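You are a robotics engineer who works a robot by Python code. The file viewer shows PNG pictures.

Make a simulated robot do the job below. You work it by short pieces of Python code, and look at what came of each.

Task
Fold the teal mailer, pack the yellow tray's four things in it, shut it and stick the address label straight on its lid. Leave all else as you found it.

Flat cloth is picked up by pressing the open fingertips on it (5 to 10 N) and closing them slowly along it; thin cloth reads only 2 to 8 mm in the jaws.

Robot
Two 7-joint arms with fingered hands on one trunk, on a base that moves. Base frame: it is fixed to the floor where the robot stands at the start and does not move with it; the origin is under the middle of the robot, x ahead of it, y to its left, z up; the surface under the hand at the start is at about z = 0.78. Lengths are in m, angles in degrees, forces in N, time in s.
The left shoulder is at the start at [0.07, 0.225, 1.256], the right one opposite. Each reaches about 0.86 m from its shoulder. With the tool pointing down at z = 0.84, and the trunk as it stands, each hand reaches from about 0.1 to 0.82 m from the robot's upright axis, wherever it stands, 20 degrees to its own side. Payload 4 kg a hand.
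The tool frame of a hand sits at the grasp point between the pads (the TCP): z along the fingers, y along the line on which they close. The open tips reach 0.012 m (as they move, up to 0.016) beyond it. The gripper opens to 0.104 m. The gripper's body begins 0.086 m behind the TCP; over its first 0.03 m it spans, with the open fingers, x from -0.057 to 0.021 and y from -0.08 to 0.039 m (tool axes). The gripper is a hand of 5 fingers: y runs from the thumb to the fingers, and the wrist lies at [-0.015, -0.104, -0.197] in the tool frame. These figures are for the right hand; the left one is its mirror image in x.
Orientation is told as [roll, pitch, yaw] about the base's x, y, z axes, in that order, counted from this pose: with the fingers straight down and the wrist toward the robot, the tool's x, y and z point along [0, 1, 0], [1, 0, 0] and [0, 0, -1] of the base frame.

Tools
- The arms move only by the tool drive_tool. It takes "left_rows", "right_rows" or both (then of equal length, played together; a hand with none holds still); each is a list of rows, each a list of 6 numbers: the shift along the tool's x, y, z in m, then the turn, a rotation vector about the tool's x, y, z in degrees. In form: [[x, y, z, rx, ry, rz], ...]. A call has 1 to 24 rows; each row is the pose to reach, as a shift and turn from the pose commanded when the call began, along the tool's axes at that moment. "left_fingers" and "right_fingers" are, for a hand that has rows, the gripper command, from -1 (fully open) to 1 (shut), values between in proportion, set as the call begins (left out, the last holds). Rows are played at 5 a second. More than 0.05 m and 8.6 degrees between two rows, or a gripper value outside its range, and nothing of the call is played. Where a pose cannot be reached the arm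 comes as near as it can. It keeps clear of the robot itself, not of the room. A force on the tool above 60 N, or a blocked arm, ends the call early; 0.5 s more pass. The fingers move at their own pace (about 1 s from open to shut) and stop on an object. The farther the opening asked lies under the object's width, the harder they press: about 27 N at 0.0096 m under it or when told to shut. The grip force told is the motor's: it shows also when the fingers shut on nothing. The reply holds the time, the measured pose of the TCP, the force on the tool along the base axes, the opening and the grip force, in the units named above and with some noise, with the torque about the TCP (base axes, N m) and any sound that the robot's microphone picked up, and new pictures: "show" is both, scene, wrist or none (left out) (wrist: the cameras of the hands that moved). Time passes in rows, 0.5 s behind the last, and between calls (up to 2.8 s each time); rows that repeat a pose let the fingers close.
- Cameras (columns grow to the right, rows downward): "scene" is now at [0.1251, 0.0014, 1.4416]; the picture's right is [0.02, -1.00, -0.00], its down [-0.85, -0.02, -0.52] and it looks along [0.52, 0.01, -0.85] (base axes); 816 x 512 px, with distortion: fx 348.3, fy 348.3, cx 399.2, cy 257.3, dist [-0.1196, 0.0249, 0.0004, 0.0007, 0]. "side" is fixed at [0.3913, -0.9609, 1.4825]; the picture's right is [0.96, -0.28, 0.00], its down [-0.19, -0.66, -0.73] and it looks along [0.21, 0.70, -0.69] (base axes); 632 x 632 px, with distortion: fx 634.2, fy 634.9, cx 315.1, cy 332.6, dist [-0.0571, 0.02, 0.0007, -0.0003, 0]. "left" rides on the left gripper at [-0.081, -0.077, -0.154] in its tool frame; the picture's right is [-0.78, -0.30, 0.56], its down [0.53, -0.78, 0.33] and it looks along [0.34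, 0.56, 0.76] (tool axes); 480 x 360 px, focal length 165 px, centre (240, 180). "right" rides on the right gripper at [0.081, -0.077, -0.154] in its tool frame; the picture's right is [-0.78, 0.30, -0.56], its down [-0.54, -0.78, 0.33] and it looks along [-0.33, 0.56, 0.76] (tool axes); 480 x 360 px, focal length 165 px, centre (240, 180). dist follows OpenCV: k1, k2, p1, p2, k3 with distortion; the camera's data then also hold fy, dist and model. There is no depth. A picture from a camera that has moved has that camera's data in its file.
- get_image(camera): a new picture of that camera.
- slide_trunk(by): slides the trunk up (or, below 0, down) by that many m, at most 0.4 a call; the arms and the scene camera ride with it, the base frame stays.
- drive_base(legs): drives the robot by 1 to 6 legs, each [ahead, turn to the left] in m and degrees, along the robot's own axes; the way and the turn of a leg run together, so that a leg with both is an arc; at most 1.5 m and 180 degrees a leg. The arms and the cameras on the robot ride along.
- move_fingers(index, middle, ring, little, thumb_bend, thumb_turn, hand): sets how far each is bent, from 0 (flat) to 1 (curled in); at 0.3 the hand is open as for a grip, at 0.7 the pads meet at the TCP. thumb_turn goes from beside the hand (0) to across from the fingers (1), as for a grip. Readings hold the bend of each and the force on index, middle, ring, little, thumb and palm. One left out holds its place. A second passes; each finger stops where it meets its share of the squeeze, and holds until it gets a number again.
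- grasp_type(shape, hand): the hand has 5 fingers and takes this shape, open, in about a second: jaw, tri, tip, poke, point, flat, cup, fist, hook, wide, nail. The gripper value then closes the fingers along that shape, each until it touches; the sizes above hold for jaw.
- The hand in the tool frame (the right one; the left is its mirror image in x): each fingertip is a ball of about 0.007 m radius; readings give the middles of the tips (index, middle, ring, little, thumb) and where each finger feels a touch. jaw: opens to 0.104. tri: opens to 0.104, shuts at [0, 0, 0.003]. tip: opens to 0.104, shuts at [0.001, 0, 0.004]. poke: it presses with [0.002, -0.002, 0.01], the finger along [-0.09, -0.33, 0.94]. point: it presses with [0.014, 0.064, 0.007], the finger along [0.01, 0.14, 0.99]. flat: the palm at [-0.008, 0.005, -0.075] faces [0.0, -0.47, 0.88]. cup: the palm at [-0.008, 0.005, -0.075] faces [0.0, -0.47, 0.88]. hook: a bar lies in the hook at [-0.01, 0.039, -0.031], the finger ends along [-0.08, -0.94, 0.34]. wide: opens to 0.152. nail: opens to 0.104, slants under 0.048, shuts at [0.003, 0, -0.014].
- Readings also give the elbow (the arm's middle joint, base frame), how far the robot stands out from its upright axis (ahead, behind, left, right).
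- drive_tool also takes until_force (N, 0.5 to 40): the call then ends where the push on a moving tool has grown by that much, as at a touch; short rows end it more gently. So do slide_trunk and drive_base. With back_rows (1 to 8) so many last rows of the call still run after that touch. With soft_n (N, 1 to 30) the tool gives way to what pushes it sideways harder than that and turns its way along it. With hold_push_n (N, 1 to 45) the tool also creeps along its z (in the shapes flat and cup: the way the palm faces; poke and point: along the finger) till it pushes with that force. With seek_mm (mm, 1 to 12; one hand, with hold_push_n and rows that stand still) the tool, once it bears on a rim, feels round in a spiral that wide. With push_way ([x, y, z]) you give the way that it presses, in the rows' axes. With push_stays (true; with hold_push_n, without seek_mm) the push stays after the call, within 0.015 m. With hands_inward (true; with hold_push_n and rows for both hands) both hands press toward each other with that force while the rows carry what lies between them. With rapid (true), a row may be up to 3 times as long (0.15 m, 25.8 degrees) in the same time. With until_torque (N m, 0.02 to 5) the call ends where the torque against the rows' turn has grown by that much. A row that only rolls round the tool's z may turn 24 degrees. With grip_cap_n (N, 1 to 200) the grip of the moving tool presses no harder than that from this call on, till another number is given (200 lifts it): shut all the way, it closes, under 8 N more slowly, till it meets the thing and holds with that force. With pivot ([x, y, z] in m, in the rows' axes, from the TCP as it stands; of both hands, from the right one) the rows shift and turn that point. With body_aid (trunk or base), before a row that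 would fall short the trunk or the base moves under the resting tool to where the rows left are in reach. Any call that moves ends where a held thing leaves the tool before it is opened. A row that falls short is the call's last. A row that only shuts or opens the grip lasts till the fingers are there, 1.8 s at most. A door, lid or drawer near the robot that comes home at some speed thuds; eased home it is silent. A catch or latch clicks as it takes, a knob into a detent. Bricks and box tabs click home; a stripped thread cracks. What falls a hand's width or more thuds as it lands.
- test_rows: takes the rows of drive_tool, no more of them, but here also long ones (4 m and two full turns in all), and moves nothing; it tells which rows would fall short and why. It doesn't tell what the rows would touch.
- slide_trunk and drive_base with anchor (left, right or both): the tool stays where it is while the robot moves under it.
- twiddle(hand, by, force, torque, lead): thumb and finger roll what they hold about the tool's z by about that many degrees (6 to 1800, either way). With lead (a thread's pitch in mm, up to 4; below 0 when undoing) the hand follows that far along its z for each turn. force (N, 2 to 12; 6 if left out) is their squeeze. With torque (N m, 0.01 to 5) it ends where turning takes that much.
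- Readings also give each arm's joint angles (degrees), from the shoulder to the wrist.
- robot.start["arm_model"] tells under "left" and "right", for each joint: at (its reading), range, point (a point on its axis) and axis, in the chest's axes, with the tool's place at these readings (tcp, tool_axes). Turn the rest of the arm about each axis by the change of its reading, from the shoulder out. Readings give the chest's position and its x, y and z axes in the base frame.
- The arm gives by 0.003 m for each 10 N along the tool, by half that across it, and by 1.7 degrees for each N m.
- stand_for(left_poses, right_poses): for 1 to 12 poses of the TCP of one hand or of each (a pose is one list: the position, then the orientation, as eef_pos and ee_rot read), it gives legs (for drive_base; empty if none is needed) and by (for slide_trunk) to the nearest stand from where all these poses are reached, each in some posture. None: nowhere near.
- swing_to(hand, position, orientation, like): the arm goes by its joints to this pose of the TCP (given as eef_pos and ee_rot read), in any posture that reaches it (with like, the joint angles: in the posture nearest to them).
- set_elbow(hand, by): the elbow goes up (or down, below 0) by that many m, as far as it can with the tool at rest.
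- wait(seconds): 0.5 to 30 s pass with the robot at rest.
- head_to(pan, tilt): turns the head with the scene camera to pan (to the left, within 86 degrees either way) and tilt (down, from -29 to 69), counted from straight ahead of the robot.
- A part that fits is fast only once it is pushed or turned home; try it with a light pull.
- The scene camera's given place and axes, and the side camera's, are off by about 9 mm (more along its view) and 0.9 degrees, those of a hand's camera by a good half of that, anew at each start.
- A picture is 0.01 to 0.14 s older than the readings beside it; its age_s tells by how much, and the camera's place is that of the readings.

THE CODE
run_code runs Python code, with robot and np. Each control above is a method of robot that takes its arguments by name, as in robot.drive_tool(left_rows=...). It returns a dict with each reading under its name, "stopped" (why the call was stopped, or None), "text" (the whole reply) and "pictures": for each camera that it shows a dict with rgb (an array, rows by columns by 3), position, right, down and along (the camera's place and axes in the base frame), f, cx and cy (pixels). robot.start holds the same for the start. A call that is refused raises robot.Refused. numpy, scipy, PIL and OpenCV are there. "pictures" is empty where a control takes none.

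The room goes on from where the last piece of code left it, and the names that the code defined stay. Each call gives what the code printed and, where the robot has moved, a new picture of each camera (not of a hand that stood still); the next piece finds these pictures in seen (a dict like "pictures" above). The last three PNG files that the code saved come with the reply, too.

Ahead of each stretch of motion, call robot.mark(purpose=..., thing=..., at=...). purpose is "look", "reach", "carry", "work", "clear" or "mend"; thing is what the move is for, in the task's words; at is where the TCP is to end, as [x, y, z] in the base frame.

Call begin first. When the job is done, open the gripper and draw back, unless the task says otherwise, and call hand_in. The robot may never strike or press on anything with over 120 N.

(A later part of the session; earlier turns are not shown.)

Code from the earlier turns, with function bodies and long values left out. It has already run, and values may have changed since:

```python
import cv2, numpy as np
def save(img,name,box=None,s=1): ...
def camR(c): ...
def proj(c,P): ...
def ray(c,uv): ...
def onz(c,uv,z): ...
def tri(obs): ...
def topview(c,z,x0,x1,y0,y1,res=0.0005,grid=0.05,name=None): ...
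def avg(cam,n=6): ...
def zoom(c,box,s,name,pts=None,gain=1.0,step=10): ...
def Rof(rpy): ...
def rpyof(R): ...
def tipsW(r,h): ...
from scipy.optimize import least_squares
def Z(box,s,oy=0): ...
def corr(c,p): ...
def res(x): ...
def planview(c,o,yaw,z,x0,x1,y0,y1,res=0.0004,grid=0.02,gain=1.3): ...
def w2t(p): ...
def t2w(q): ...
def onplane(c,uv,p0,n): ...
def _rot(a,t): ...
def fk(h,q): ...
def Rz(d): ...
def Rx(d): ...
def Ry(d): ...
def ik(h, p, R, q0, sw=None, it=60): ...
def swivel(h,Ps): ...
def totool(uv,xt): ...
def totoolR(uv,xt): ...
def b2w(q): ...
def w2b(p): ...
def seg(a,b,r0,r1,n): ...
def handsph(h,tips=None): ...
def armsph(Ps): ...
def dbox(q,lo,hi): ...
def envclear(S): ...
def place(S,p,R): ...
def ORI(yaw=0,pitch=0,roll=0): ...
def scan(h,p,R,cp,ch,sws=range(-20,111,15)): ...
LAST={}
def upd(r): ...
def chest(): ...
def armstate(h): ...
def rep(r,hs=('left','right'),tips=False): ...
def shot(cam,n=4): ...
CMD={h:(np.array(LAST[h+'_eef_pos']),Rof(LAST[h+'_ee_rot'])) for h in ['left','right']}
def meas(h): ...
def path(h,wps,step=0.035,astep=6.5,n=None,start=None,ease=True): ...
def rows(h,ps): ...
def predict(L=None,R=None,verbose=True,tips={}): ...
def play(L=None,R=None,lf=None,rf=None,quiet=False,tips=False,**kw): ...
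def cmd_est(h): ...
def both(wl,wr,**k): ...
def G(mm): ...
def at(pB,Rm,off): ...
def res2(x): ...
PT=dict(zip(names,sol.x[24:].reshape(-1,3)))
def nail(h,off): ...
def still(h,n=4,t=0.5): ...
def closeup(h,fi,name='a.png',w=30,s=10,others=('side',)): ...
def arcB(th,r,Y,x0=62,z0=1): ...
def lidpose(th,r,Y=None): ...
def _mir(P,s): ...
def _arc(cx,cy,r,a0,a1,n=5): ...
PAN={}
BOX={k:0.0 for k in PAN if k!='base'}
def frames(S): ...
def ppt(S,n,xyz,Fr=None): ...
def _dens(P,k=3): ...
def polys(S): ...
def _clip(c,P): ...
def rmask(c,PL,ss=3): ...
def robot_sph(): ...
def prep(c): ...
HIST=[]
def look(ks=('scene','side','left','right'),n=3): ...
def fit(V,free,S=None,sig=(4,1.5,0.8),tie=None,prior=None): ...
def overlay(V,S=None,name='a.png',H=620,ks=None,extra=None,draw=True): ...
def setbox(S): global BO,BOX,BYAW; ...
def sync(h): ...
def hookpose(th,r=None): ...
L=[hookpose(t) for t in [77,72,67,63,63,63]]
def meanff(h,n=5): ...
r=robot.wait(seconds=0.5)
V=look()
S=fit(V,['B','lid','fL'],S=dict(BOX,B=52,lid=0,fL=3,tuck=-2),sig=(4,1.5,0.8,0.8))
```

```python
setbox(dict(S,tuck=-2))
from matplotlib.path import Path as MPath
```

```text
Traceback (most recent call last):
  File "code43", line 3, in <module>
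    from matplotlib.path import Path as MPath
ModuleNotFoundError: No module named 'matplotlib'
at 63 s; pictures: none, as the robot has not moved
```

```python
def _pd2(P,q):
    P=np.array(P,float); Q=np.roll(P,-1,0); d=Q-P; t=np.clip(((q[:,None]-P)*d).sum(2)/((d*d).sum(1)+1e-9),0,1)
    D=np.linalg.norm(q[:,None]-(P+t[...,None]*d),axis=2).min(1)
    c=((P[:,1]>q[:,None,1])!=(Q[:,1]>q[:,None,1]))&(q[:,None,0]<d[:,0]*(q[:,None,1]-P[:,1])/(d[:,1]+1e-12)+P[:,0])
    D[c.sum(1)%2==1]=0; return D
def boxclear(S,sph,lim=25,skip=()):
    Fr=frames(S); out={}
    for n,(Rm,t) in Fr.items():
        if n in skip: continue
        q=(sph[:,:3]*1000-t)@Rm; d=np.hypot(_pd2(PAN[n][3],q[:,:2]),q[:,2])-1-sph[:,3]*1000; i=d.argmin()
        if d[i]<lim: out[n]=(int(round(d[i])),part(i))
    return out
def part(i):
    for n,k in (('wrist',4),('palm',16),('thenar',19),('cam',23),('idx',31),('idxtip',32),('mid',40),('midtip',41),('ring',49),('ringtip',50),('lit',58),('littip',59),('thumb',64),('thtip',65)):
        if i<k: return n
    return 'arm'
def hs(h,pose,tips=None): return place(handsph(h,LAST[h+'_fingertips'] if tips is None else tips),*pose)
for b in [115,120,125,130]: print(b,boxclear(dict(BOX,B=b,lid=6),hs('right',meas('right')),skip=('base','F','oR','eFR')))
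IT=np.array(LAST['left_fingertips'][0])
def idxpose(th):
    r=np.interp(th,[46,55,70,90,110,170],[166,158,146,125,108,104]); yw=np.interp(th,[46,70,100],[9,0,-14]); pt=np.interp(th,[46,80,120,160],[-1,6,6,0])
    return at(arcB(th,r,np.interp(th,[46,90],[110,111]),x0=61.5,z0=1.5),ORI(yw,pt,0),IT)
for th in [47,60,80,100,112,130,145,155]:
    sp=hs('left',idxpose(th))
    for b in np.arange(th-5,180,1.0):
        c=boxclear(dict(BOX,B=b,lid=4,fL=7),sp,lim=99)
        if c['fL'][0]>=0 and b>th: break
    print(th,'B',b,{k:v for k,v in c.items() if v[0]<20})
predict(L=[idxpose(t) for t in range(47,156,6)]);
```

```text
115 {'B': (21, 'mid'), 'lid': (12, 'idx'), 'fR': (18, 'palm')}
120 {'B': (15, 'mid'), 'lid': (2, 'palm'), 'tuck': (21, 'wrist'), 'eBR': (22, 'ring'), 'fR': (8, 'palm')}
125 {'B': (10, 'mid'), 'lid': (-9, 'palm'), 'tuck': (0, 'wrist'), 'eBR': (18, 'ring'), 'fR': (-2, 'palm')}
130 {'B': (6, 'mid'), 'lid': (-14, 'palm'), 'tuck': (-20, 'wrist'), 'eBR': (14, 'ring'), 'fR': (-14, 'palm')}
47 B 49.0 {'lid': (8, 'idx'), 'tuck': (12, 'idx'), 'fL': (0, 'idx')}
60 B 64.0 {'lid': (7, 'idx'), 'tuck': (10, 'idx'), 'fL': (1, 'idx')}
80 B 83.0 {'lid': (6, 'idx'), 'tuck': (9, 'idx'), 'fL': (2, 'idx')}
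100 B 101.0 {'lid': (10, 'idx'), 'tuck': (12, 'idx'), 'fL': (0, 'idxtip')}
112 B 114.0 {'lid': (13, 'idxtip'), 'fL': (1, 'idxtip')}
130 B 132.0 {'lid': (13, 'idxtip'), 'fL': (1, 'idxtip')}
145 B 147.0 {'lid': (13, 'idxtip'), 'fL': (1, 'idxtip')}
155 B 157.0 {'lid': (13, 'idxtip'), 'fL': (1, 'idxtip')}
 pred left n 19 err 0.0000 q [-29.  14.   2. 124.   6. -58.  13.] sw [14, 17, 21, 25, 26, 26, 26] 26 {'wall': 7, 'back': 175, 'board': 263, 'disp': 84}
 pred hand-hand 43
at 63 s; pictures: none, as the robot has not moved
```

```python
def idxpose(th):
    r=np.interp(th,[46,55,70,90,110,170],[166,158,146,125,110,100]); yw=np.interp(th,[46,70,100],[9,1,-8]); pt=np.interp(th,[46,80,120,160],[-1,4,2,-8])
    return at(arcB(th,r,np.interp(th,[46,90],[110,110]),x0=61.5,z0=1.5),ORI(yw,pt,0),IT)
sync('left')
robot.mark(purpose='work',thing='teal mailer',at=list(map(float,idxpose(112)[0])))
L=[idxpose(t) for t in [47.5,47,51,57,65,74,83,92,100,107,111,112,112]]
L[0]=at(arcB(48.5,172,110,x0=61.5,z0=1.5),ORI(9.3,-1.5,0),IT)
predict(L=L)
r=play(L=L); print(r.get('left_touch'))
V=look(); S=fit(V,['x','y','yaw','B','lid','fL'],S=dict(BOX,B=113,lid=3,fL=8)); setbox(S)
RW=[(b2w([-62,-61,38]),ORI(-10,0,0)),(b2w([-115,-66,110]),ORI(-12,-5,0)),(b2w([-190,-72,175]),ORI(-15,-10,0))]
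R=path('right',RW,step=0.03); predict(R=R)
for ps in R: print(boxclear(BOX,hs('right',ps),skip=('base','F','oR','eFR')),end=' ')
print([boxclear(dict(BOX,B=b),hs('right',R[-1])) for b in (130,140,150,160)])
```

```text
pred left n 13 err 0.0000 q [-16.  17.   1. 126.   6. -76.  19.] sw [13, 14, 16, 19, 23, 22, 22] 22 {'wall': 21, 'back': 174, 'board': 259, 'disp': 95}
 pred hand-hand 56
t 66.3 stopped None left_touch: [[-0.0073, 0.0559, 0.0054], -, -, -, -] right_touch: [[0.0099, 0.042, 0.0124], [-0.0103, 0.0379, 0.0112], -, -, [0.0032, -0.0469, 0.0114]]
  left B [-36.3 124.1 109.6] rot [0.2, 2.5, -7.6] F [1.6, -0.2, 1.4] w 0.1017 ff [1.7, 0.0, 0.1, 0.0, 0.0, 0.0] q [-16.0, 17.1, 0.9, 126.2, 5.8, -76.5, 20.0] sw 24 ('wall', 22)
[[-0.0073, 0.0559, 0.0054], None, None, None, None]
fit {'x': 664.4, 'y': -70.5, 'yaw': 0.5, 'B': 112.0, 'lid': 5.7, 'fL': 7.1} sd [0.1 0.2 0.  0.1 0.1 0.6] rms 0.087
 pred right n 9 err 0.0000 q [   9.    8.  -74.  126.  -34. -102.   59.] sw [21, 21, 20, 19, 18, 17, 15, 14, 12] 12 {'wall': 226, 'back': 297, 'board': 37, 'disp': 25}
 pred hand-hand 12
{'lid': (21, 'idx')} {'lid': (23, 'idx')} {} {} {} {} {} {} {} [{}, {}, {}, {}]
at 66 s; pictures: scene, left, side
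```

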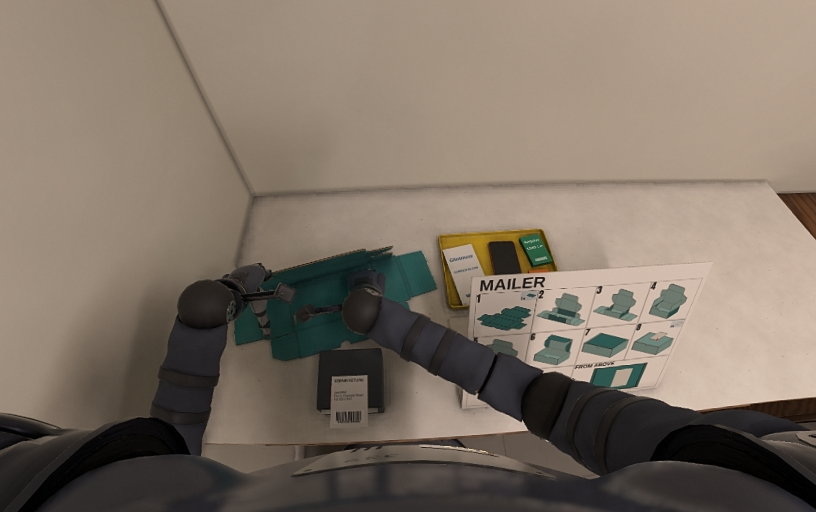

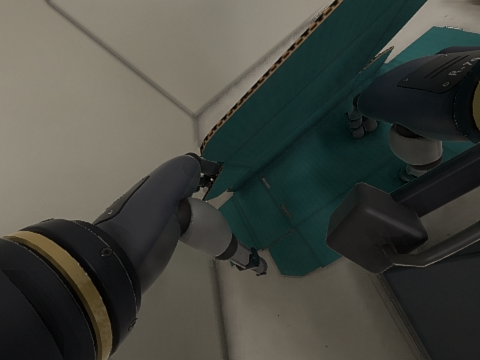

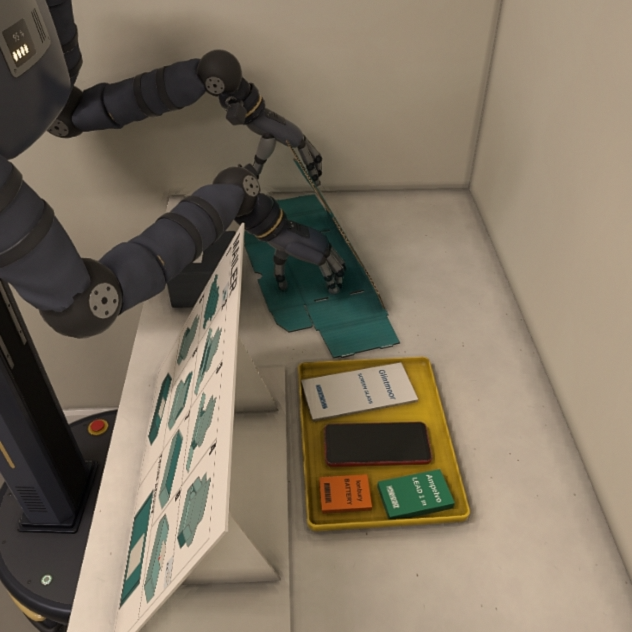

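```python
r=robot.set_elbow(hand='left',by=-0.03); rep(r,['left'])
CMD['right']=cmd_est('right')
RW=[(b2w([-60,-64,38]),ORI(-10,0,0)),(b2w([-112,-82,105]),ORI(-10,-5,0)),(b2w([-190,-88,172]),ORI(-12,-10,0))]
R=path('right',RW,step=0.03)
def idxpose2(th):
    r=np.interp(th,[112,118,135,170],[109.7,106,103,100]); pt=np.interp(th,[112,160],[2.4,-6])
    return at(arcB(th,r,110,x0=61.5,z0=1.5),ORI(-8,pt,0),IT)
L=[idxpose2(t) for t in np.linspace(112.5,121,len(R))]
o,dm=predict(L=L,R=R)
assert dm>0.012 and o['right']['board']>15
robot.mark(purpose='work',thing='teal mailer',at=list(map(float,idxpose2(156)[0])))
r=play(L=L,R=R); print(r.get('left_touch'))
V=look(); S=fit(V,['x','y','yaw','B','lid','fL'],S=dict(BOX,B=120,lid=5,fL=8)); setbox(S)
predict(L=[idxpose2(t) for t in np.linspace(124,157,8)]);
```

```text
t 67.4 stopped None left_touch: [[-0.0072, 0.0562, 0.004], -, -, -, -] right_touch: [[0.0102, 0.0414, 0.012], [-0.0102, 0.0378, 0.0112], -, -, [0.0027, -0.0465, 0.0115]]
  left B [-35.6 123.7 109.1] rot [-0.1, 2.3, -7.6] F [0.3, -0.2, 1.5] w 0.1011 ff [1.3, 0.0, 0.0, 0.1, 0.0, 0.1] q [-14.6, 1.1, 10.0, 126.3, 2.3, -77.4, 2.7] sw 5 ('wall', 96)
 pred left n 9 err 0.0000 q [-19.   0.  10. 127.   2. -72.   3.] sw [5, 5, 5, 5, 4, 4, 4, 4, 4] 4 {'wall': 77, 'back': 323, 'board': 256, 'disp': 86}
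 pred right n 9 err 0.0000 q [  9.  12. -72. 129. -31. -98.  57.] sw [22, 22, 22, 21, 20, 19, 18, 16, 15] 15 {'wall': 227, 'back': 295, 'board': 35, 'disp': 26}
 pred hand-hand 11
Traceback (most recent call last):
  File "code46", line 11, in <module>
    assert dm>0.012 and o['right']['board']>15
           ^^^^^^^^^^^^^^^^^^^^^^^^^^^^^^^^^^^
AssertionError
at 67 s; pictures: scene, side
```

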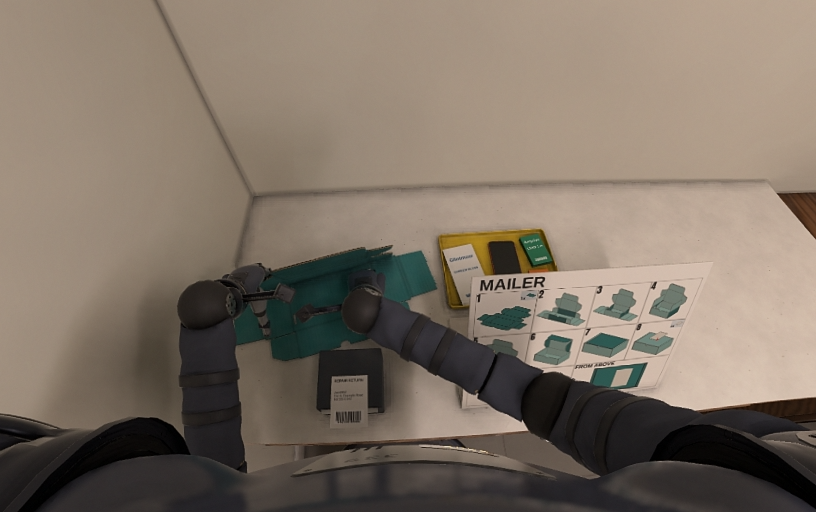

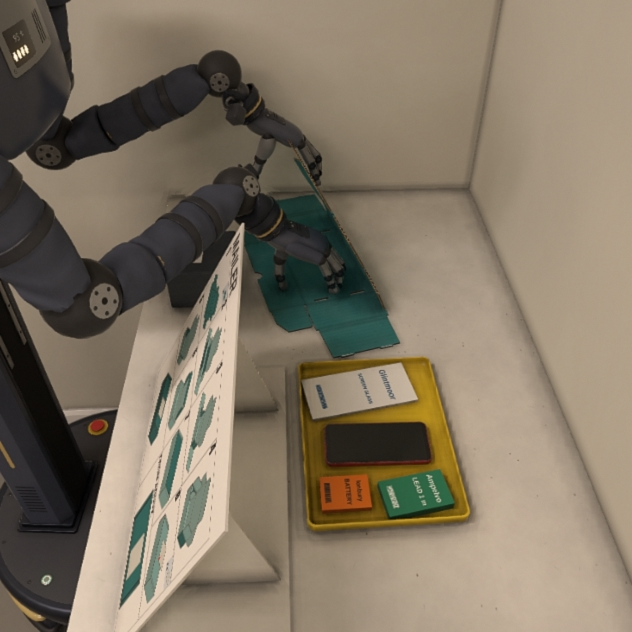

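```python
RW=[(b2w([-58,-70,36]),ORI(-10,0,0)),(b2w([-112,-98,100]),ORI(-8,-4,0)),(b2w([-190,-100,172]),ORI(-10,-8,0))]
R=path('right',RW,step=0.03)
L=[idxpose2(t) for t in np.linspace(112.3,117,len(R))]
o,dm=predict(L=L,R=R)
assert dm>0.015 and o['right']['board']>15
robot.mark(purpose='work',thing='teal mailer',at=list(map(float,idxpose2(156)[0])))
r=play(L=L,R=R); print(r.get('left_touch')); sync('right')
V=look(); S=fit(V,['x','y','yaw','B','lid','fL'],S=dict(BOX,B=117,lid=5,fL=8)); setbox(S)
predict(L=[idxpose2(t) for t in np.linspace(122,157,8)]);
```

```text
pred left n 10 err 0.0000 q [-17.   1.  10. 127.   2. -74.   3.] sw [5, 5, 5, 5, 4] 4 {'wall': 77, 'back': 322, 'board': 257, 'disp': 90}
 pred right n 10 err 0.0000 q [ 10.  14. -70. 131. -26. -98.  55.] sw [22, 23, 23, 21, 18] 17 {'wall': 230, 'back': 292, 'board': 32, 'disp': 30}
 pred hand-hand 23
t 69.9 stopped None left_touch: [[-0.0079, 0.0467, 0.0068], -, -, -, -]
  left B [-41.9 124.   99.5] rot [0.0, 1.7, -7.5] F [0.3, -1.1, 1.6] w 0.1012 ff [1.6, 0.0, 0.0, 0.0, 0.0, 0.1] q [-18.4, 12.9, 3.1, 126.3, 4.3, -73.5, 16.1] sw 19 ('wall', 43)
  right B [-190.6  -99.4  170.4] rot [-0.1, -7.6, -9.7] F [0.7, 0.6, 0.6] w 0.0692 ff [0.0, 0.0, 0.0, 0.0, 0.1, 0.0] q [8.7, 13.8, -69.7, 130.4, -26.5, -97.5, 54.7] sw 16 ('board', 150)
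[[-0.0079, 0.0467, 0.0068], None, None, None, None]
fit {'x': 664.6, 'y': -67.1, 'yaw': 3.3, 'B': 115.9, 'lid': 2.9, 'fL': 15.3} sd [0.1 0.2 0.1 0.  0.1 0.5] rms 0.317
 pred left n 8 err 0.0000 q [-33.   6.   1. 122.  -9. -48.  22.] sw [16, 16, 15, 14, 14, 13, 12, 11] 11 {'wall': 57, 'back': 345, 'board': 239, 'disp': 67}
 pred hand-hand 100
at 70 s; pictures: scene, right, left, side
```

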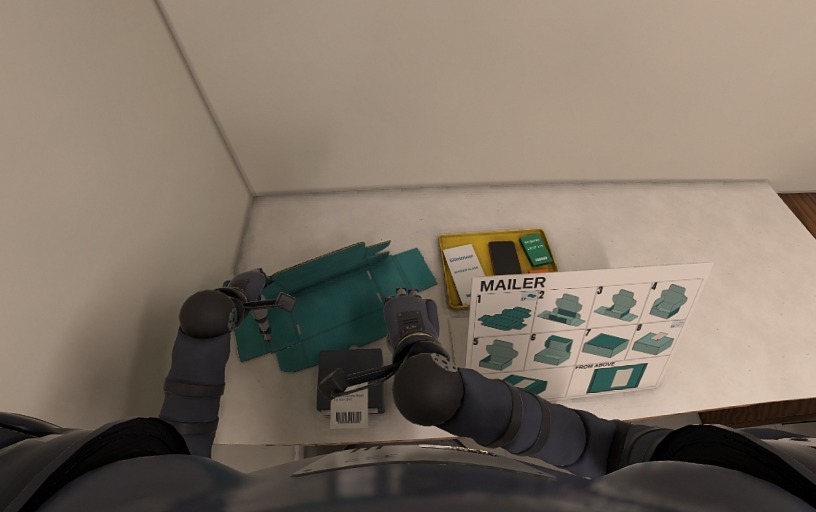

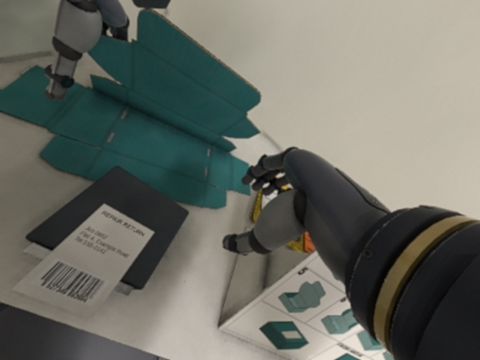

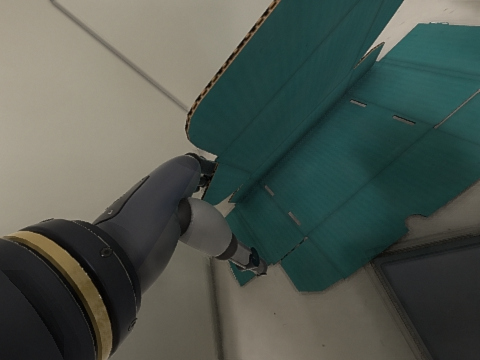

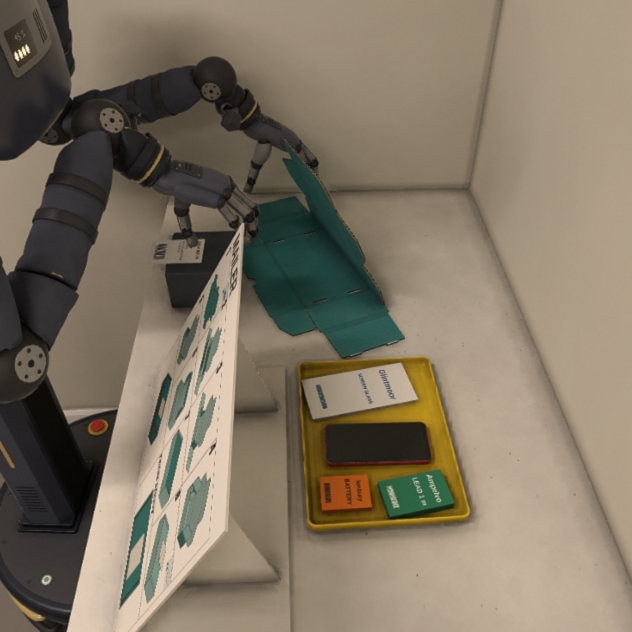

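```python
S=fit(V,['x','y','yaw','B','lid'],S=dict(BOX,x=657,y=-72,yaw=8,B=105,lid=4,fL=8),sig=(8,5,3,1.5,0.8))
S=fit(V,['x','y','yaw','B','lid','fL'],S=S,sig=(1.5,0.8)); setbox(S)
overlay(V,S,H=480)
print(np.round(w2b(tipsW(LAST,'left')),1), w2b(PT['dBL']),w2b(PT['dBR']))
```

```text
fit {'x': 651.0, 'y': -69.9, 'yaw': 6.8, 'B': 109.2, 'lid': 4.3} sd [0.2 0.2 0.1 0.1 0.1] rms 0.079
fit {'x': 651.0, 'y': -69.9, 'yaw': 6.8, 'B': 109.3, 'lid': 4.0, 'fL': 8.0} sd [0.2 0.2 0.1 0.1 0.1 0.5] rms 0.079
[[ 33.1 107.1  93. ]
 [ 45.2 122.6  93.6]
 [ 50.2 137.9  97.7]
 [ 51.7 153.  116.7]
 [-71.7 140.3  99.6]] [-126.35924017   60.3860715    72.05187134] [-168.9227219   -48.55073962   72.4496534 ]
at 70 s; pictures: a.png
```

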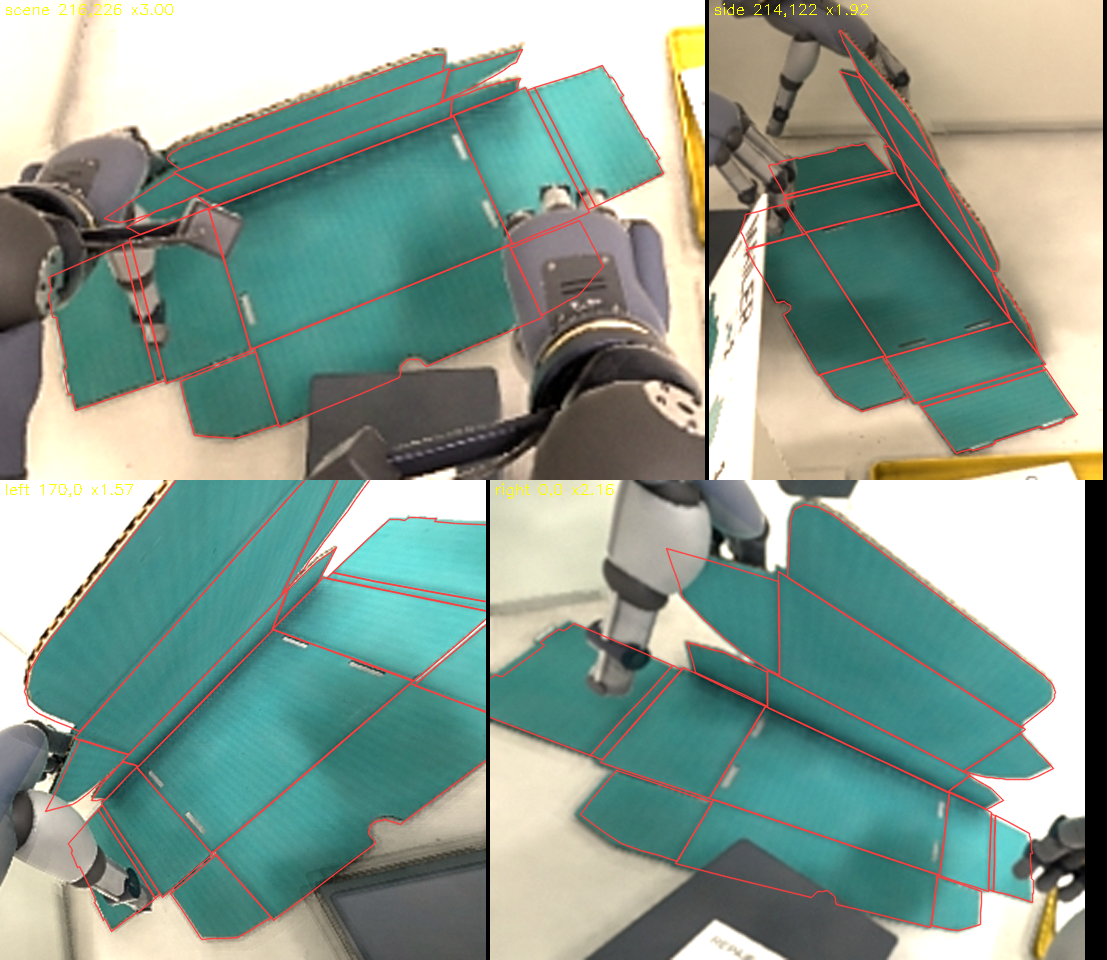

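```python
sync('left'); p,Rm=CMD['left']; I0=w2b(p+Rm@IT); print(I0)
def idxpose3(th):
    r=np.interp(th,[107,115,135,160],[95.5,92,87,86]); pt=np.interp(th,[107,160],[1.7,-4])
    return at(arcB(th,r,107,x0=61.5,z0=1.5),ORI(-14,pt,0),IT)
L=[idxpose3(t) for t in [110,115,121,128,135,141,146,149,150,150,150,150,150,150,150]]
predict(L=L); print(boxclear(dict(BOX,B=153),hs('left',L[-1])))
r=play(L=L); print(r.get('left_touch'))
V=look(); S=fit(V,['x','y','yaw','B','lid','fL'],S=dict(BOX,B=152,lid=3,fL=8),sig=(6,3,1.5,0.8)); overlay(V,S,ks=['scene','side'],H=500)
```

```text
[ 40.06228356 105.36204374  94.96872374]
 pred left n 15 err 0.0000 q [-32.   8.   0. 124.  -5. -53.  19.] sw [18, 17, 14, 14, 14] 14 {'wall': 48, 'back': 340, 'board': 240, 'disp': 66}
 pred hand-hand 99
{'B': (21, 'idxtip'), 'lid': (10, 'idxtip'), 'eBL': (15, 'midtip'), 'fL': (-4, 'idxtip')}
t 73.1 stopped None left_touch: [[-0.0106, 0.0463, 0.0081], -, -, -, -]
  left B [-68.8 127.9  44.1] rot [-0.2, -3.0, -6.9] F [-0.1, 1.0, 1.9] w 0.1014 ff [2.0, 0.0, 0.1, 0.1, 0.0, 0.1] q [-32.1, 12.5, -2.5, 123.8, -6.7, -53.4, 25.5] sw 20 ('wall', 42)
[[-0.0106, 0.0463, 0.0081], None, None, None, None]
fit {'x': 654.2, 'y': -74.4, 'yaw': 6.8, 'B': 163.7, 'lid': -10.4, 'fL': 9.4} sd [  0.1   0.3   0.1   0.2   0.2 100. ] rms 0.127
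at 73 s; pictures: scene, left, side, a.png
```

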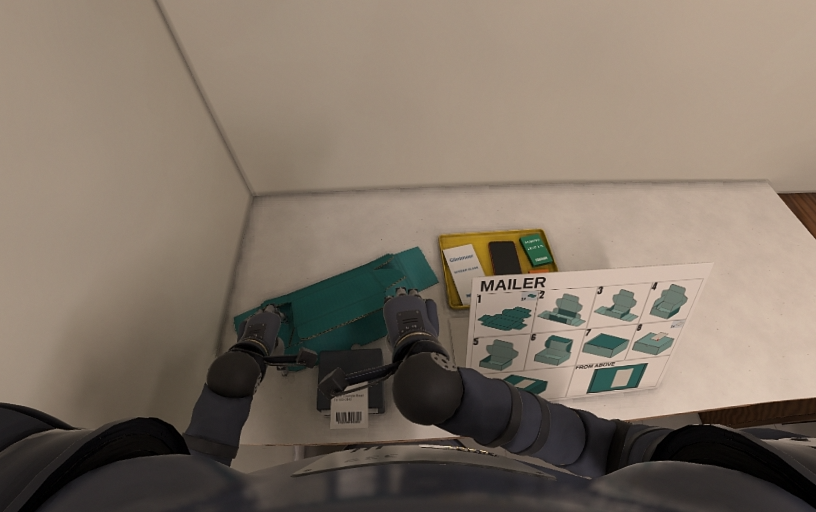

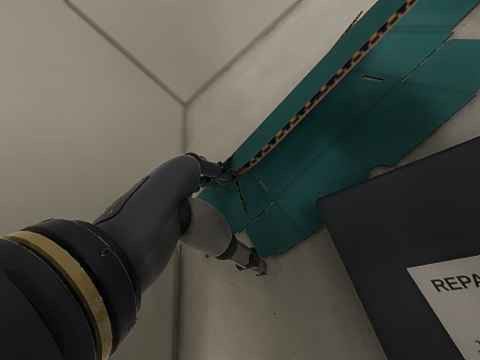

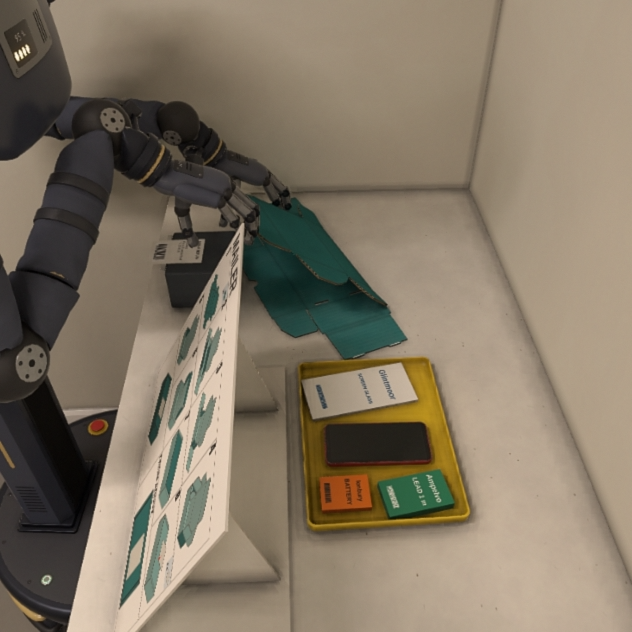

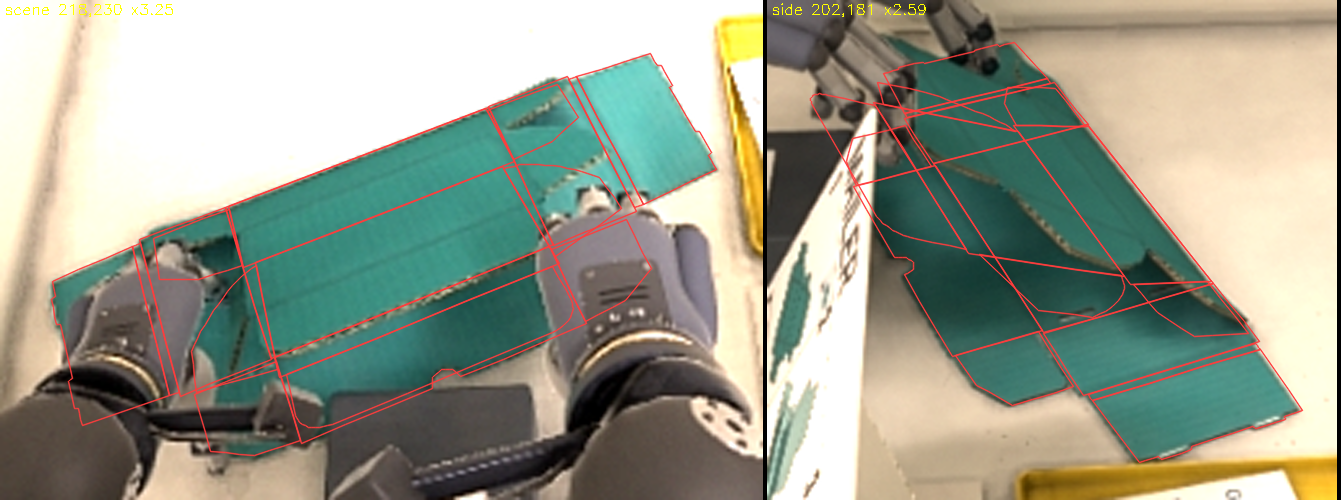

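```python
S=fit(V,['x','y','yaw','B','lid','fL'],S=dict(BOX,x=654,y=-74,B=120,lid=3,fL=75),sig=(5,3,1.5,0.8)); setbox(S)
overlay(V,S,H=520,extra=tipsW(LAST,'left'))
print(np.round(w2b(tipsW(LAST,'left')),1), boxclear(BOX,hs('left',meas('left'))))
```

```text
fit {'x': 652.7, 'y': -74.6, 'yaw': 6.9, 'B': 137.9, 'lid': 5.4, 'fL': 108.0} sd [  0.1   0.3   0.1   0.2   0.6 100. ] rms 0.077
[[ -25.2  115.2   40.3]
 [  -9.2  130.2   43.1]
 [  -4.7  145.6   47.1]
 [  -4.8  161.2   65.8]
 [-126.4  147.    39.4]] {'lid': (12, 'idx'), 'eBL': (20, 'midtip'), 'fL': (12, 'idx')}
at 73 s; pictures: a.png
```

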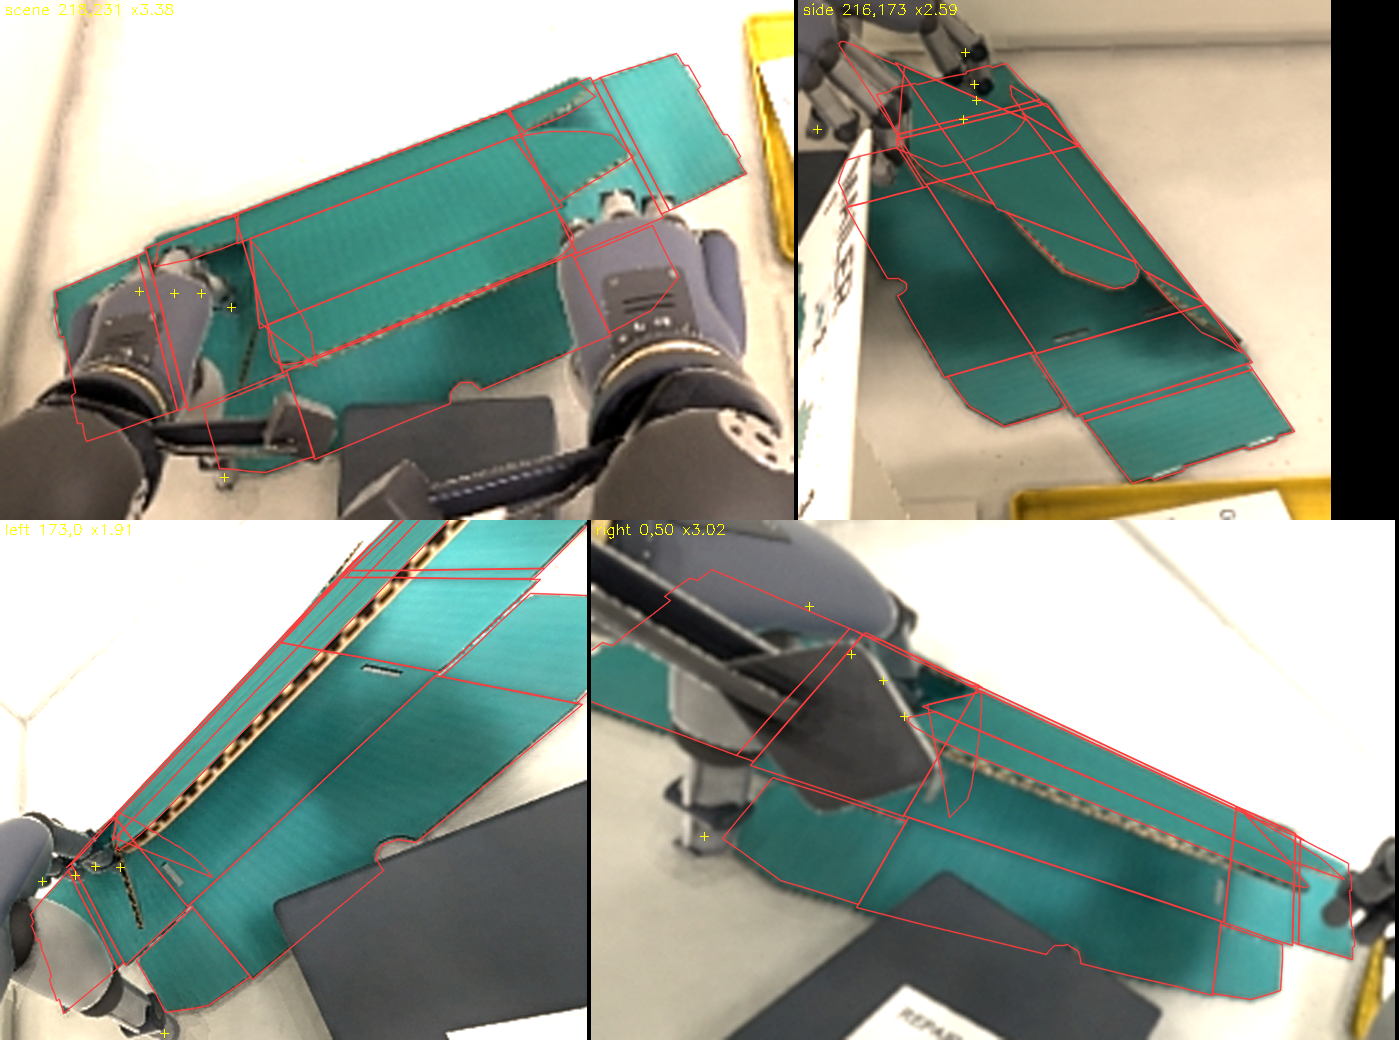

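```python
BOX['fL']=55
TS=np.array([[0.006,0.010,0.004],[-0.011,0.010,0.004],[-0.027,0.011,0],[-0.042,0.013,-0.012],[0,-0.011,0.003]])
TT=TS[4]
def pressB(th,r,pt,Y=-12): 
    t=np.radians(th); return at(arcB(th,r,Y,x0=61.5,z0=1.5)+9*np.array([np.sin(t),0,-np.cos(t)]),ORI(-14,pt,0),TT)
a=pressB(134,60,10)
R1=path('right',[(b2w([-110,-45,195]),ORI(-14,0,0)),(a[0]+[-0.025,0,0.075],a[1]),a])
R2=[pressB(t,r_,p_) for t,r_,p_ in [(137,60,10),(141,58,10),(146,56,9),(151,54,8),(156,53,7),(160,52,6),(162,52,6),(163,52,6)]]
predict(R=R1+R2,tips={'right':TS})
for ps in R1: print(boxclear(BOX,hs('right',ps,TS),lim=15),end=' ')
print(); print(boxclear(dict(BOX,B=163,lid=-5),hs('right',R2[-1],TS)), w2b(PT['dBL']))
```

```text
pred right n 19 err 0.0000 q [ 28. -16. -56.  59.  -8. -66.  49.] sw [17, 17, 16, 17, 17, 17, 17] 17 {'wall': 161, 'back': 235, 'board': 43, 'disp': 96}
 pred hand-hand 49
{} {} {} {} {} {} {} {} {} {} {'B': (4, 'thtip'), 'lid': (5, 'thtip')} 
{'base': (13, 'idxtip'), 'B': (0, 'thtip'), 'lid': (5, 'thtip')} [-127.31688655   65.57422674   72.05187134]
at 73 s; pictures: none, as the robot has not moved
```

```python
cp,Rc=chest(); s=scan('right',*R2[-1],cp,-18.4,sws=[15,30,45,60]); print([(a,int(b*1000)) for a,b,c,_ in s])
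robot.mark(purpose='reach',thing='teal mailer',at=list(map(float,R1[-1][0])))
r=play(R=R1,rf=G(6),tips=True)
robot.mark(purpose='work',thing='teal mailer',at=list(map(float,R2[-1][0])))
sync('left')
def idxp(th,r,Y=106,yw=-10,pt=0): return at(arcB(th,r,Y,x0=61.5,z0=1.5),ORI(yw,pt,0),IT)
L=[CMD['left']]*2+path('left',[idxp(143,120,110,-12,-2),idxp(136,146)],n=6)
o,dm=predict(L=L,R=R2); assert dm>0.015 and o['right']['board']>10
r=play(L=L+[L[-1]]*4,R=R2+[R2[-1]]*4,tips=True); print(r.get('right_touch'),r.get('left_touch'))
V=look(); S=fit(V,['x','y','yaw','B','lid'],S=dict(BOX,B=162,lid=-3,fL=25),sig=(5,3,1.5,0.8)); overlay(V,S,ks=['scene','side'],H=500)
```

```text
[(15, 47), (30, 28), (45, 14), (60, 6)]
t 75.8 stopped None right_touch: [[0.0106, 0.0053, 0.0105], [-0.0059, 0.0069, 0.0115], -, -, -]
  right B [ 35.9 -14.7  50.5] rot [0.0, 10.2, -6.9] F [-2.0, -0.1, 5.0] w 0.0047 ff [3.7, 1.3, 0.0, 0.1, 0.0, 0.0] q [49.7, -11.9, -84.2, 56.0, 24.6, -66.9, 65.5] sw 58 ('board', 14)
    tips B [[41.7, -10.0, 46.4], [41.3, -26.7, 45.5], [40.0, -44.6, 48.6], [39.9, -59.3, 59.9], [24.9, -12.8, 49.4]]
 pred left n 8 err 0.0000 q [-33.   8.  -5. 137. -11. -69.  25.] sw [19, 19, 18, 16, 13, 11, 9, 7] 7 {'wall': 44, 'back': 381, 'board': 228, 'disp': 48}
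 pred right n 8 err 0.0000 q [ 47. -10. -87.  58.  18. -64.  71.] sw [57, 57, 57, 57, 57, 57, 57, 57] 57 {'wall': 162, 'back': 237, 'board': 7, 'disp': 125}
 pred hand-hand 26
Traceback (most recent call last):
  File "code52", line 9, in <module>
    o,dm=predict(L=L,R=R2); assert dm>0.015 and o['right']['board']>10
                                   ^^^^^^^^^^^^^^^^^^^^^^^^^^^^^^^^^^^
AssertionError
at 76 s; pictures: scene, right, side
```

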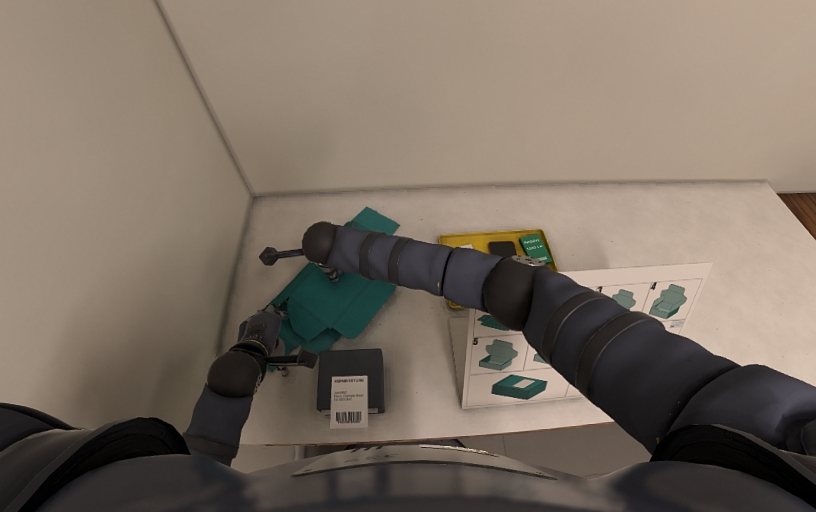

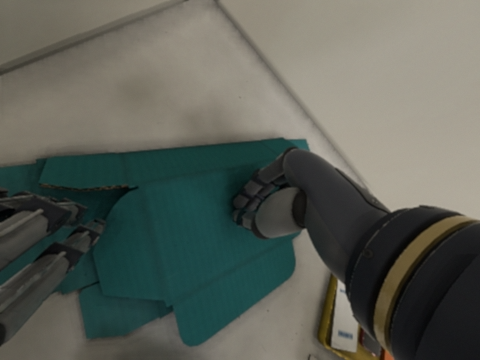

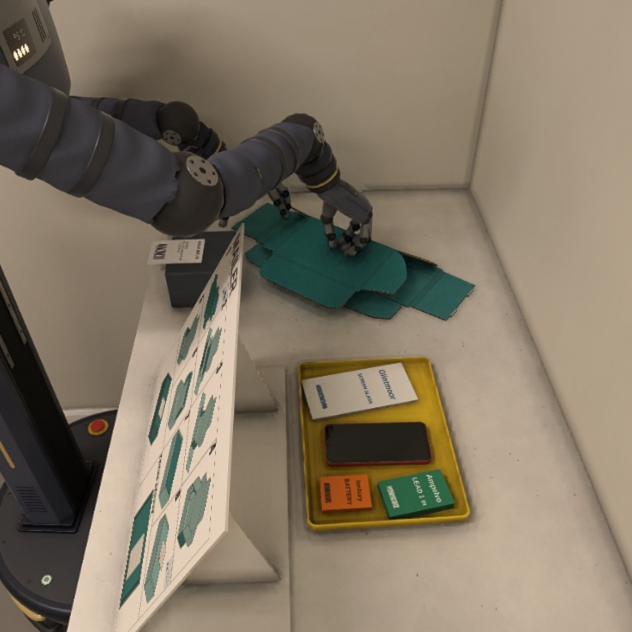

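```python
V=look()
c=V['side']; Wc=[onz(c,[uv],0.782)[0] for uv in [(475,286),(445,320)]]; print(Wc)
mid=(Wc[0]+Wc[1])/2; d=Wc[0]-Wc[1]; yw=np.degrees(np.arctan2(d[1],d[0])); o=mid+Rz(yw)@np.array([0,0.2332,0]); print(yw,o)
S=fit(V,['x','y','yaw','B','lid'],S=dict(BOX,x=o[0]*1000,y=o[1]*1000,yaw=yw,B=155,lid=5,fL=25),sig=(8,5,3,1.5,0.8)); setbox(S)
overlay(V,S,H=500,extra=np.r_[tipsW(LAST,'left'),tipsW(LAST,'right')])
print(np.round(w2b(tipsW(LAST,'left')),1),np.round(w2b(tipsW(LAST,'right')),1),w2b(PT['dBL']),w2b(PT['dBR']),LAST['left_finger forces'])
print({n:np.round(w2t(ppt(BOX,*a)[0]),3).tolist() for n,a in dict(iLF=('iL',(-55,233)),iLB=('iL',(55,233)),iRF=('iR',(-55,-233)),iRB=('iR',(55,-233)),tk=('tuck',(300,0))).items()})
```

```text
[array([ 0.90075548, -0.21114833,  0.782     ]), array([ 0.81232411, -0.27648209,  0.782     ])]
36.457270459315836 [ 0.71796696 -0.0562524   0.782     ]
fit {'x': 716.9, 'y': -56.8, 'yaw': 38.2, 'B': 212.1, 'lid': -48.7} sd [0.1 0.1 0.1 0.1 0.1] rms 0.097
[[-16.2 129.4  43.7]
 [ -3.5 141.7  42.9]
 [  8.4 152.5  47. ]
 [ 16.5 165.7  65.8]
 [-94.4 217.4  39.2]] [[-31.1  -4.5  46.4]
 [-40.1 -18.5  45.5]
 [-50.5 -33.2  48.6]
 [-58.3 -45.6  59.9]
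 [-46.9   1.9  49.4]] [-136.15438378  147.99544597   72.05187134] [-229.31770342   77.2884826    72.4496534 ] [0.0, 0.0, 0.0, 0.0, 0.0, 0.0]
{'iLF': [0.141, -0.128, 0.782], 'iLB': [0.208, -0.04, 0.782], 'iRF': [0.511, -0.411, 0.782], 'iRB': [0.578, -0.323, 0.782], 'tk': [0.263, -0.352, 0.8]}
at 76 s; pictures: a.png
```

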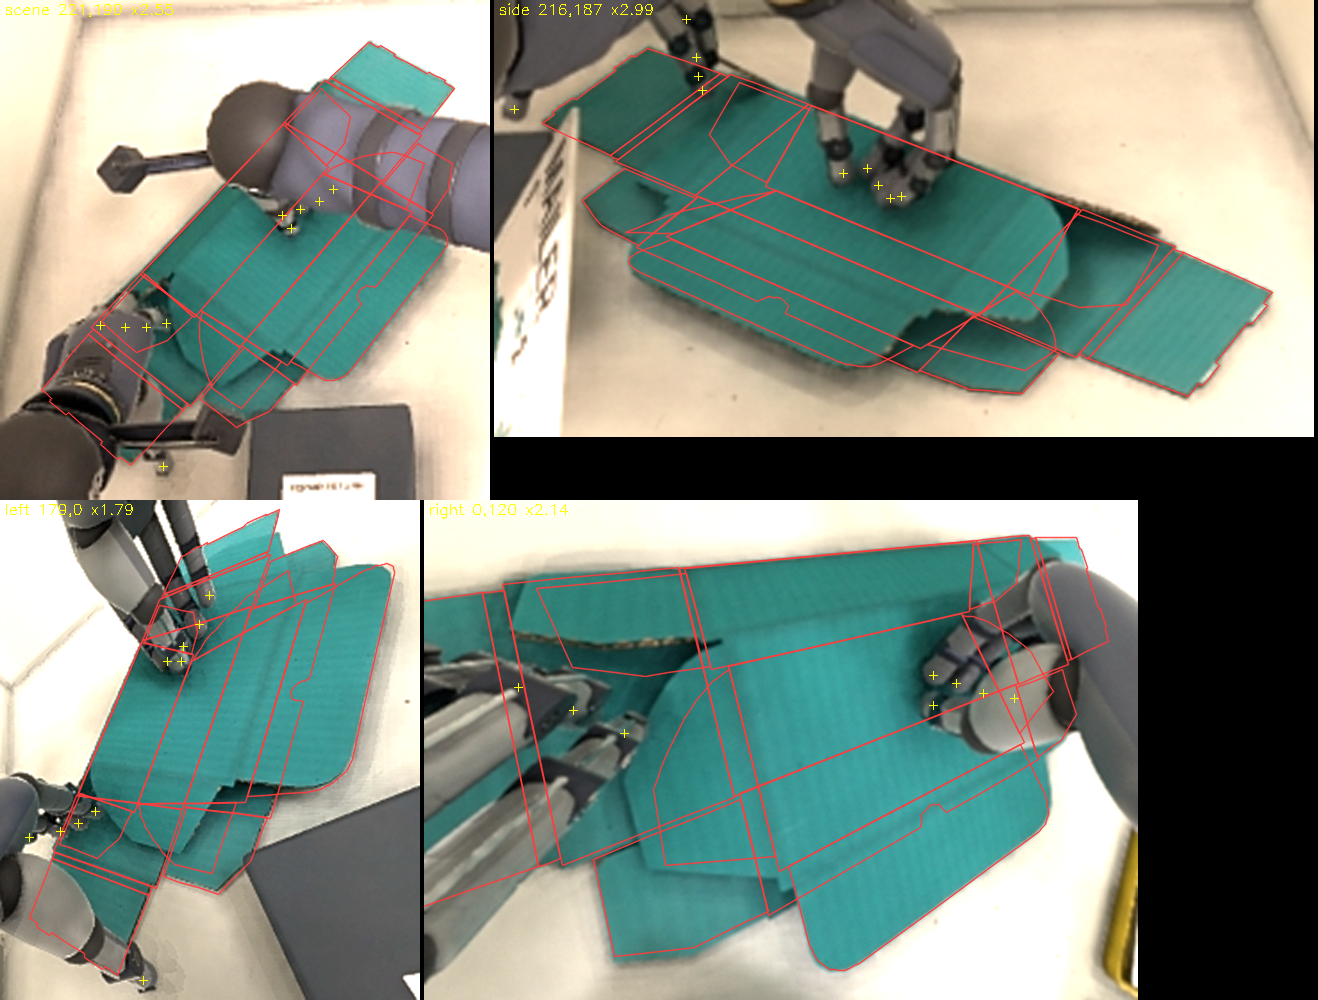

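```python
def ov(k,x0,y0,s,X,Y): return (V[k],(x0+X/s-0.5,y0+Y/s-0.5))
pts={'fLfar':[ov('scene',221,190,2.55,222,386),ov('left',179,0,1.79,184,850-500),ov('right',0,120,2.14,648-424,868-500)],
'lidL':[ov('scene',221,190,2.55,288,351),ov('left',179,0,1.79,228,786-500),ov('right',0,120,2.14,776-424,889-500)],
'notchL':[ov('right',0,120,2.14,720-424,640-500),ov('scene',221,190,2.55,172,272)]}
for n,o in pts.items(): p,e=tri(o); print(n,np.round(w2b(p),1),e)
def fitpts(free,obs,S):
    def rs(x):
        T=dict(S); T.update(zip(free,x)); Fr=frames(T)
        return np.concatenate([proj(c,ppt(T,n,xy,Fr))[0]-uv for n,xy,l in obs for c,uv in l])
    s=least_squares(rs,[S[k] for k in free]); T=dict(S); T.update(zip(free,map(float,s.x))); print({k:round(T[k],1) for k in free},np.round(s.fun,1)); return T
S=fitpts(['B','lid','fL'],[('fL',(217.7,145),pts['fLfar']),('lid',(244,91),pts['lidL']),('B',(124.5,96),pts['notchL'])],dict(BOX,B=152,lid=10,fL=20))
setbox(S); overlay(V,S,ks=['right','side'],H=450)
```

```text
fLfar [-76.2 137.5   9.2] [array([ 0.4, -0.4]), array([-1.4,  1.6]), array([2. , 0.1])]
lidL [-104.2   90.3   25.5] [array([-3. ,  0.7]), array([ 3.5, -0.3]), array([ 4.2, -1.5])]
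notchL [11.7 92.4 47.3] [array([-0.2, -0. ]), array([ 0.1, -0. ])]
{'B': 139.0, 'lid': 48.0, 'fL': 27.5} [ 0.   0.4 -1.5  3.1  0.5 -0.8 -3.2  0.6  3.1 -0.9  3.9  0.5 -5.1 -0.7
 -1.2  1.6]
at 76 s; pictures: a.png
```

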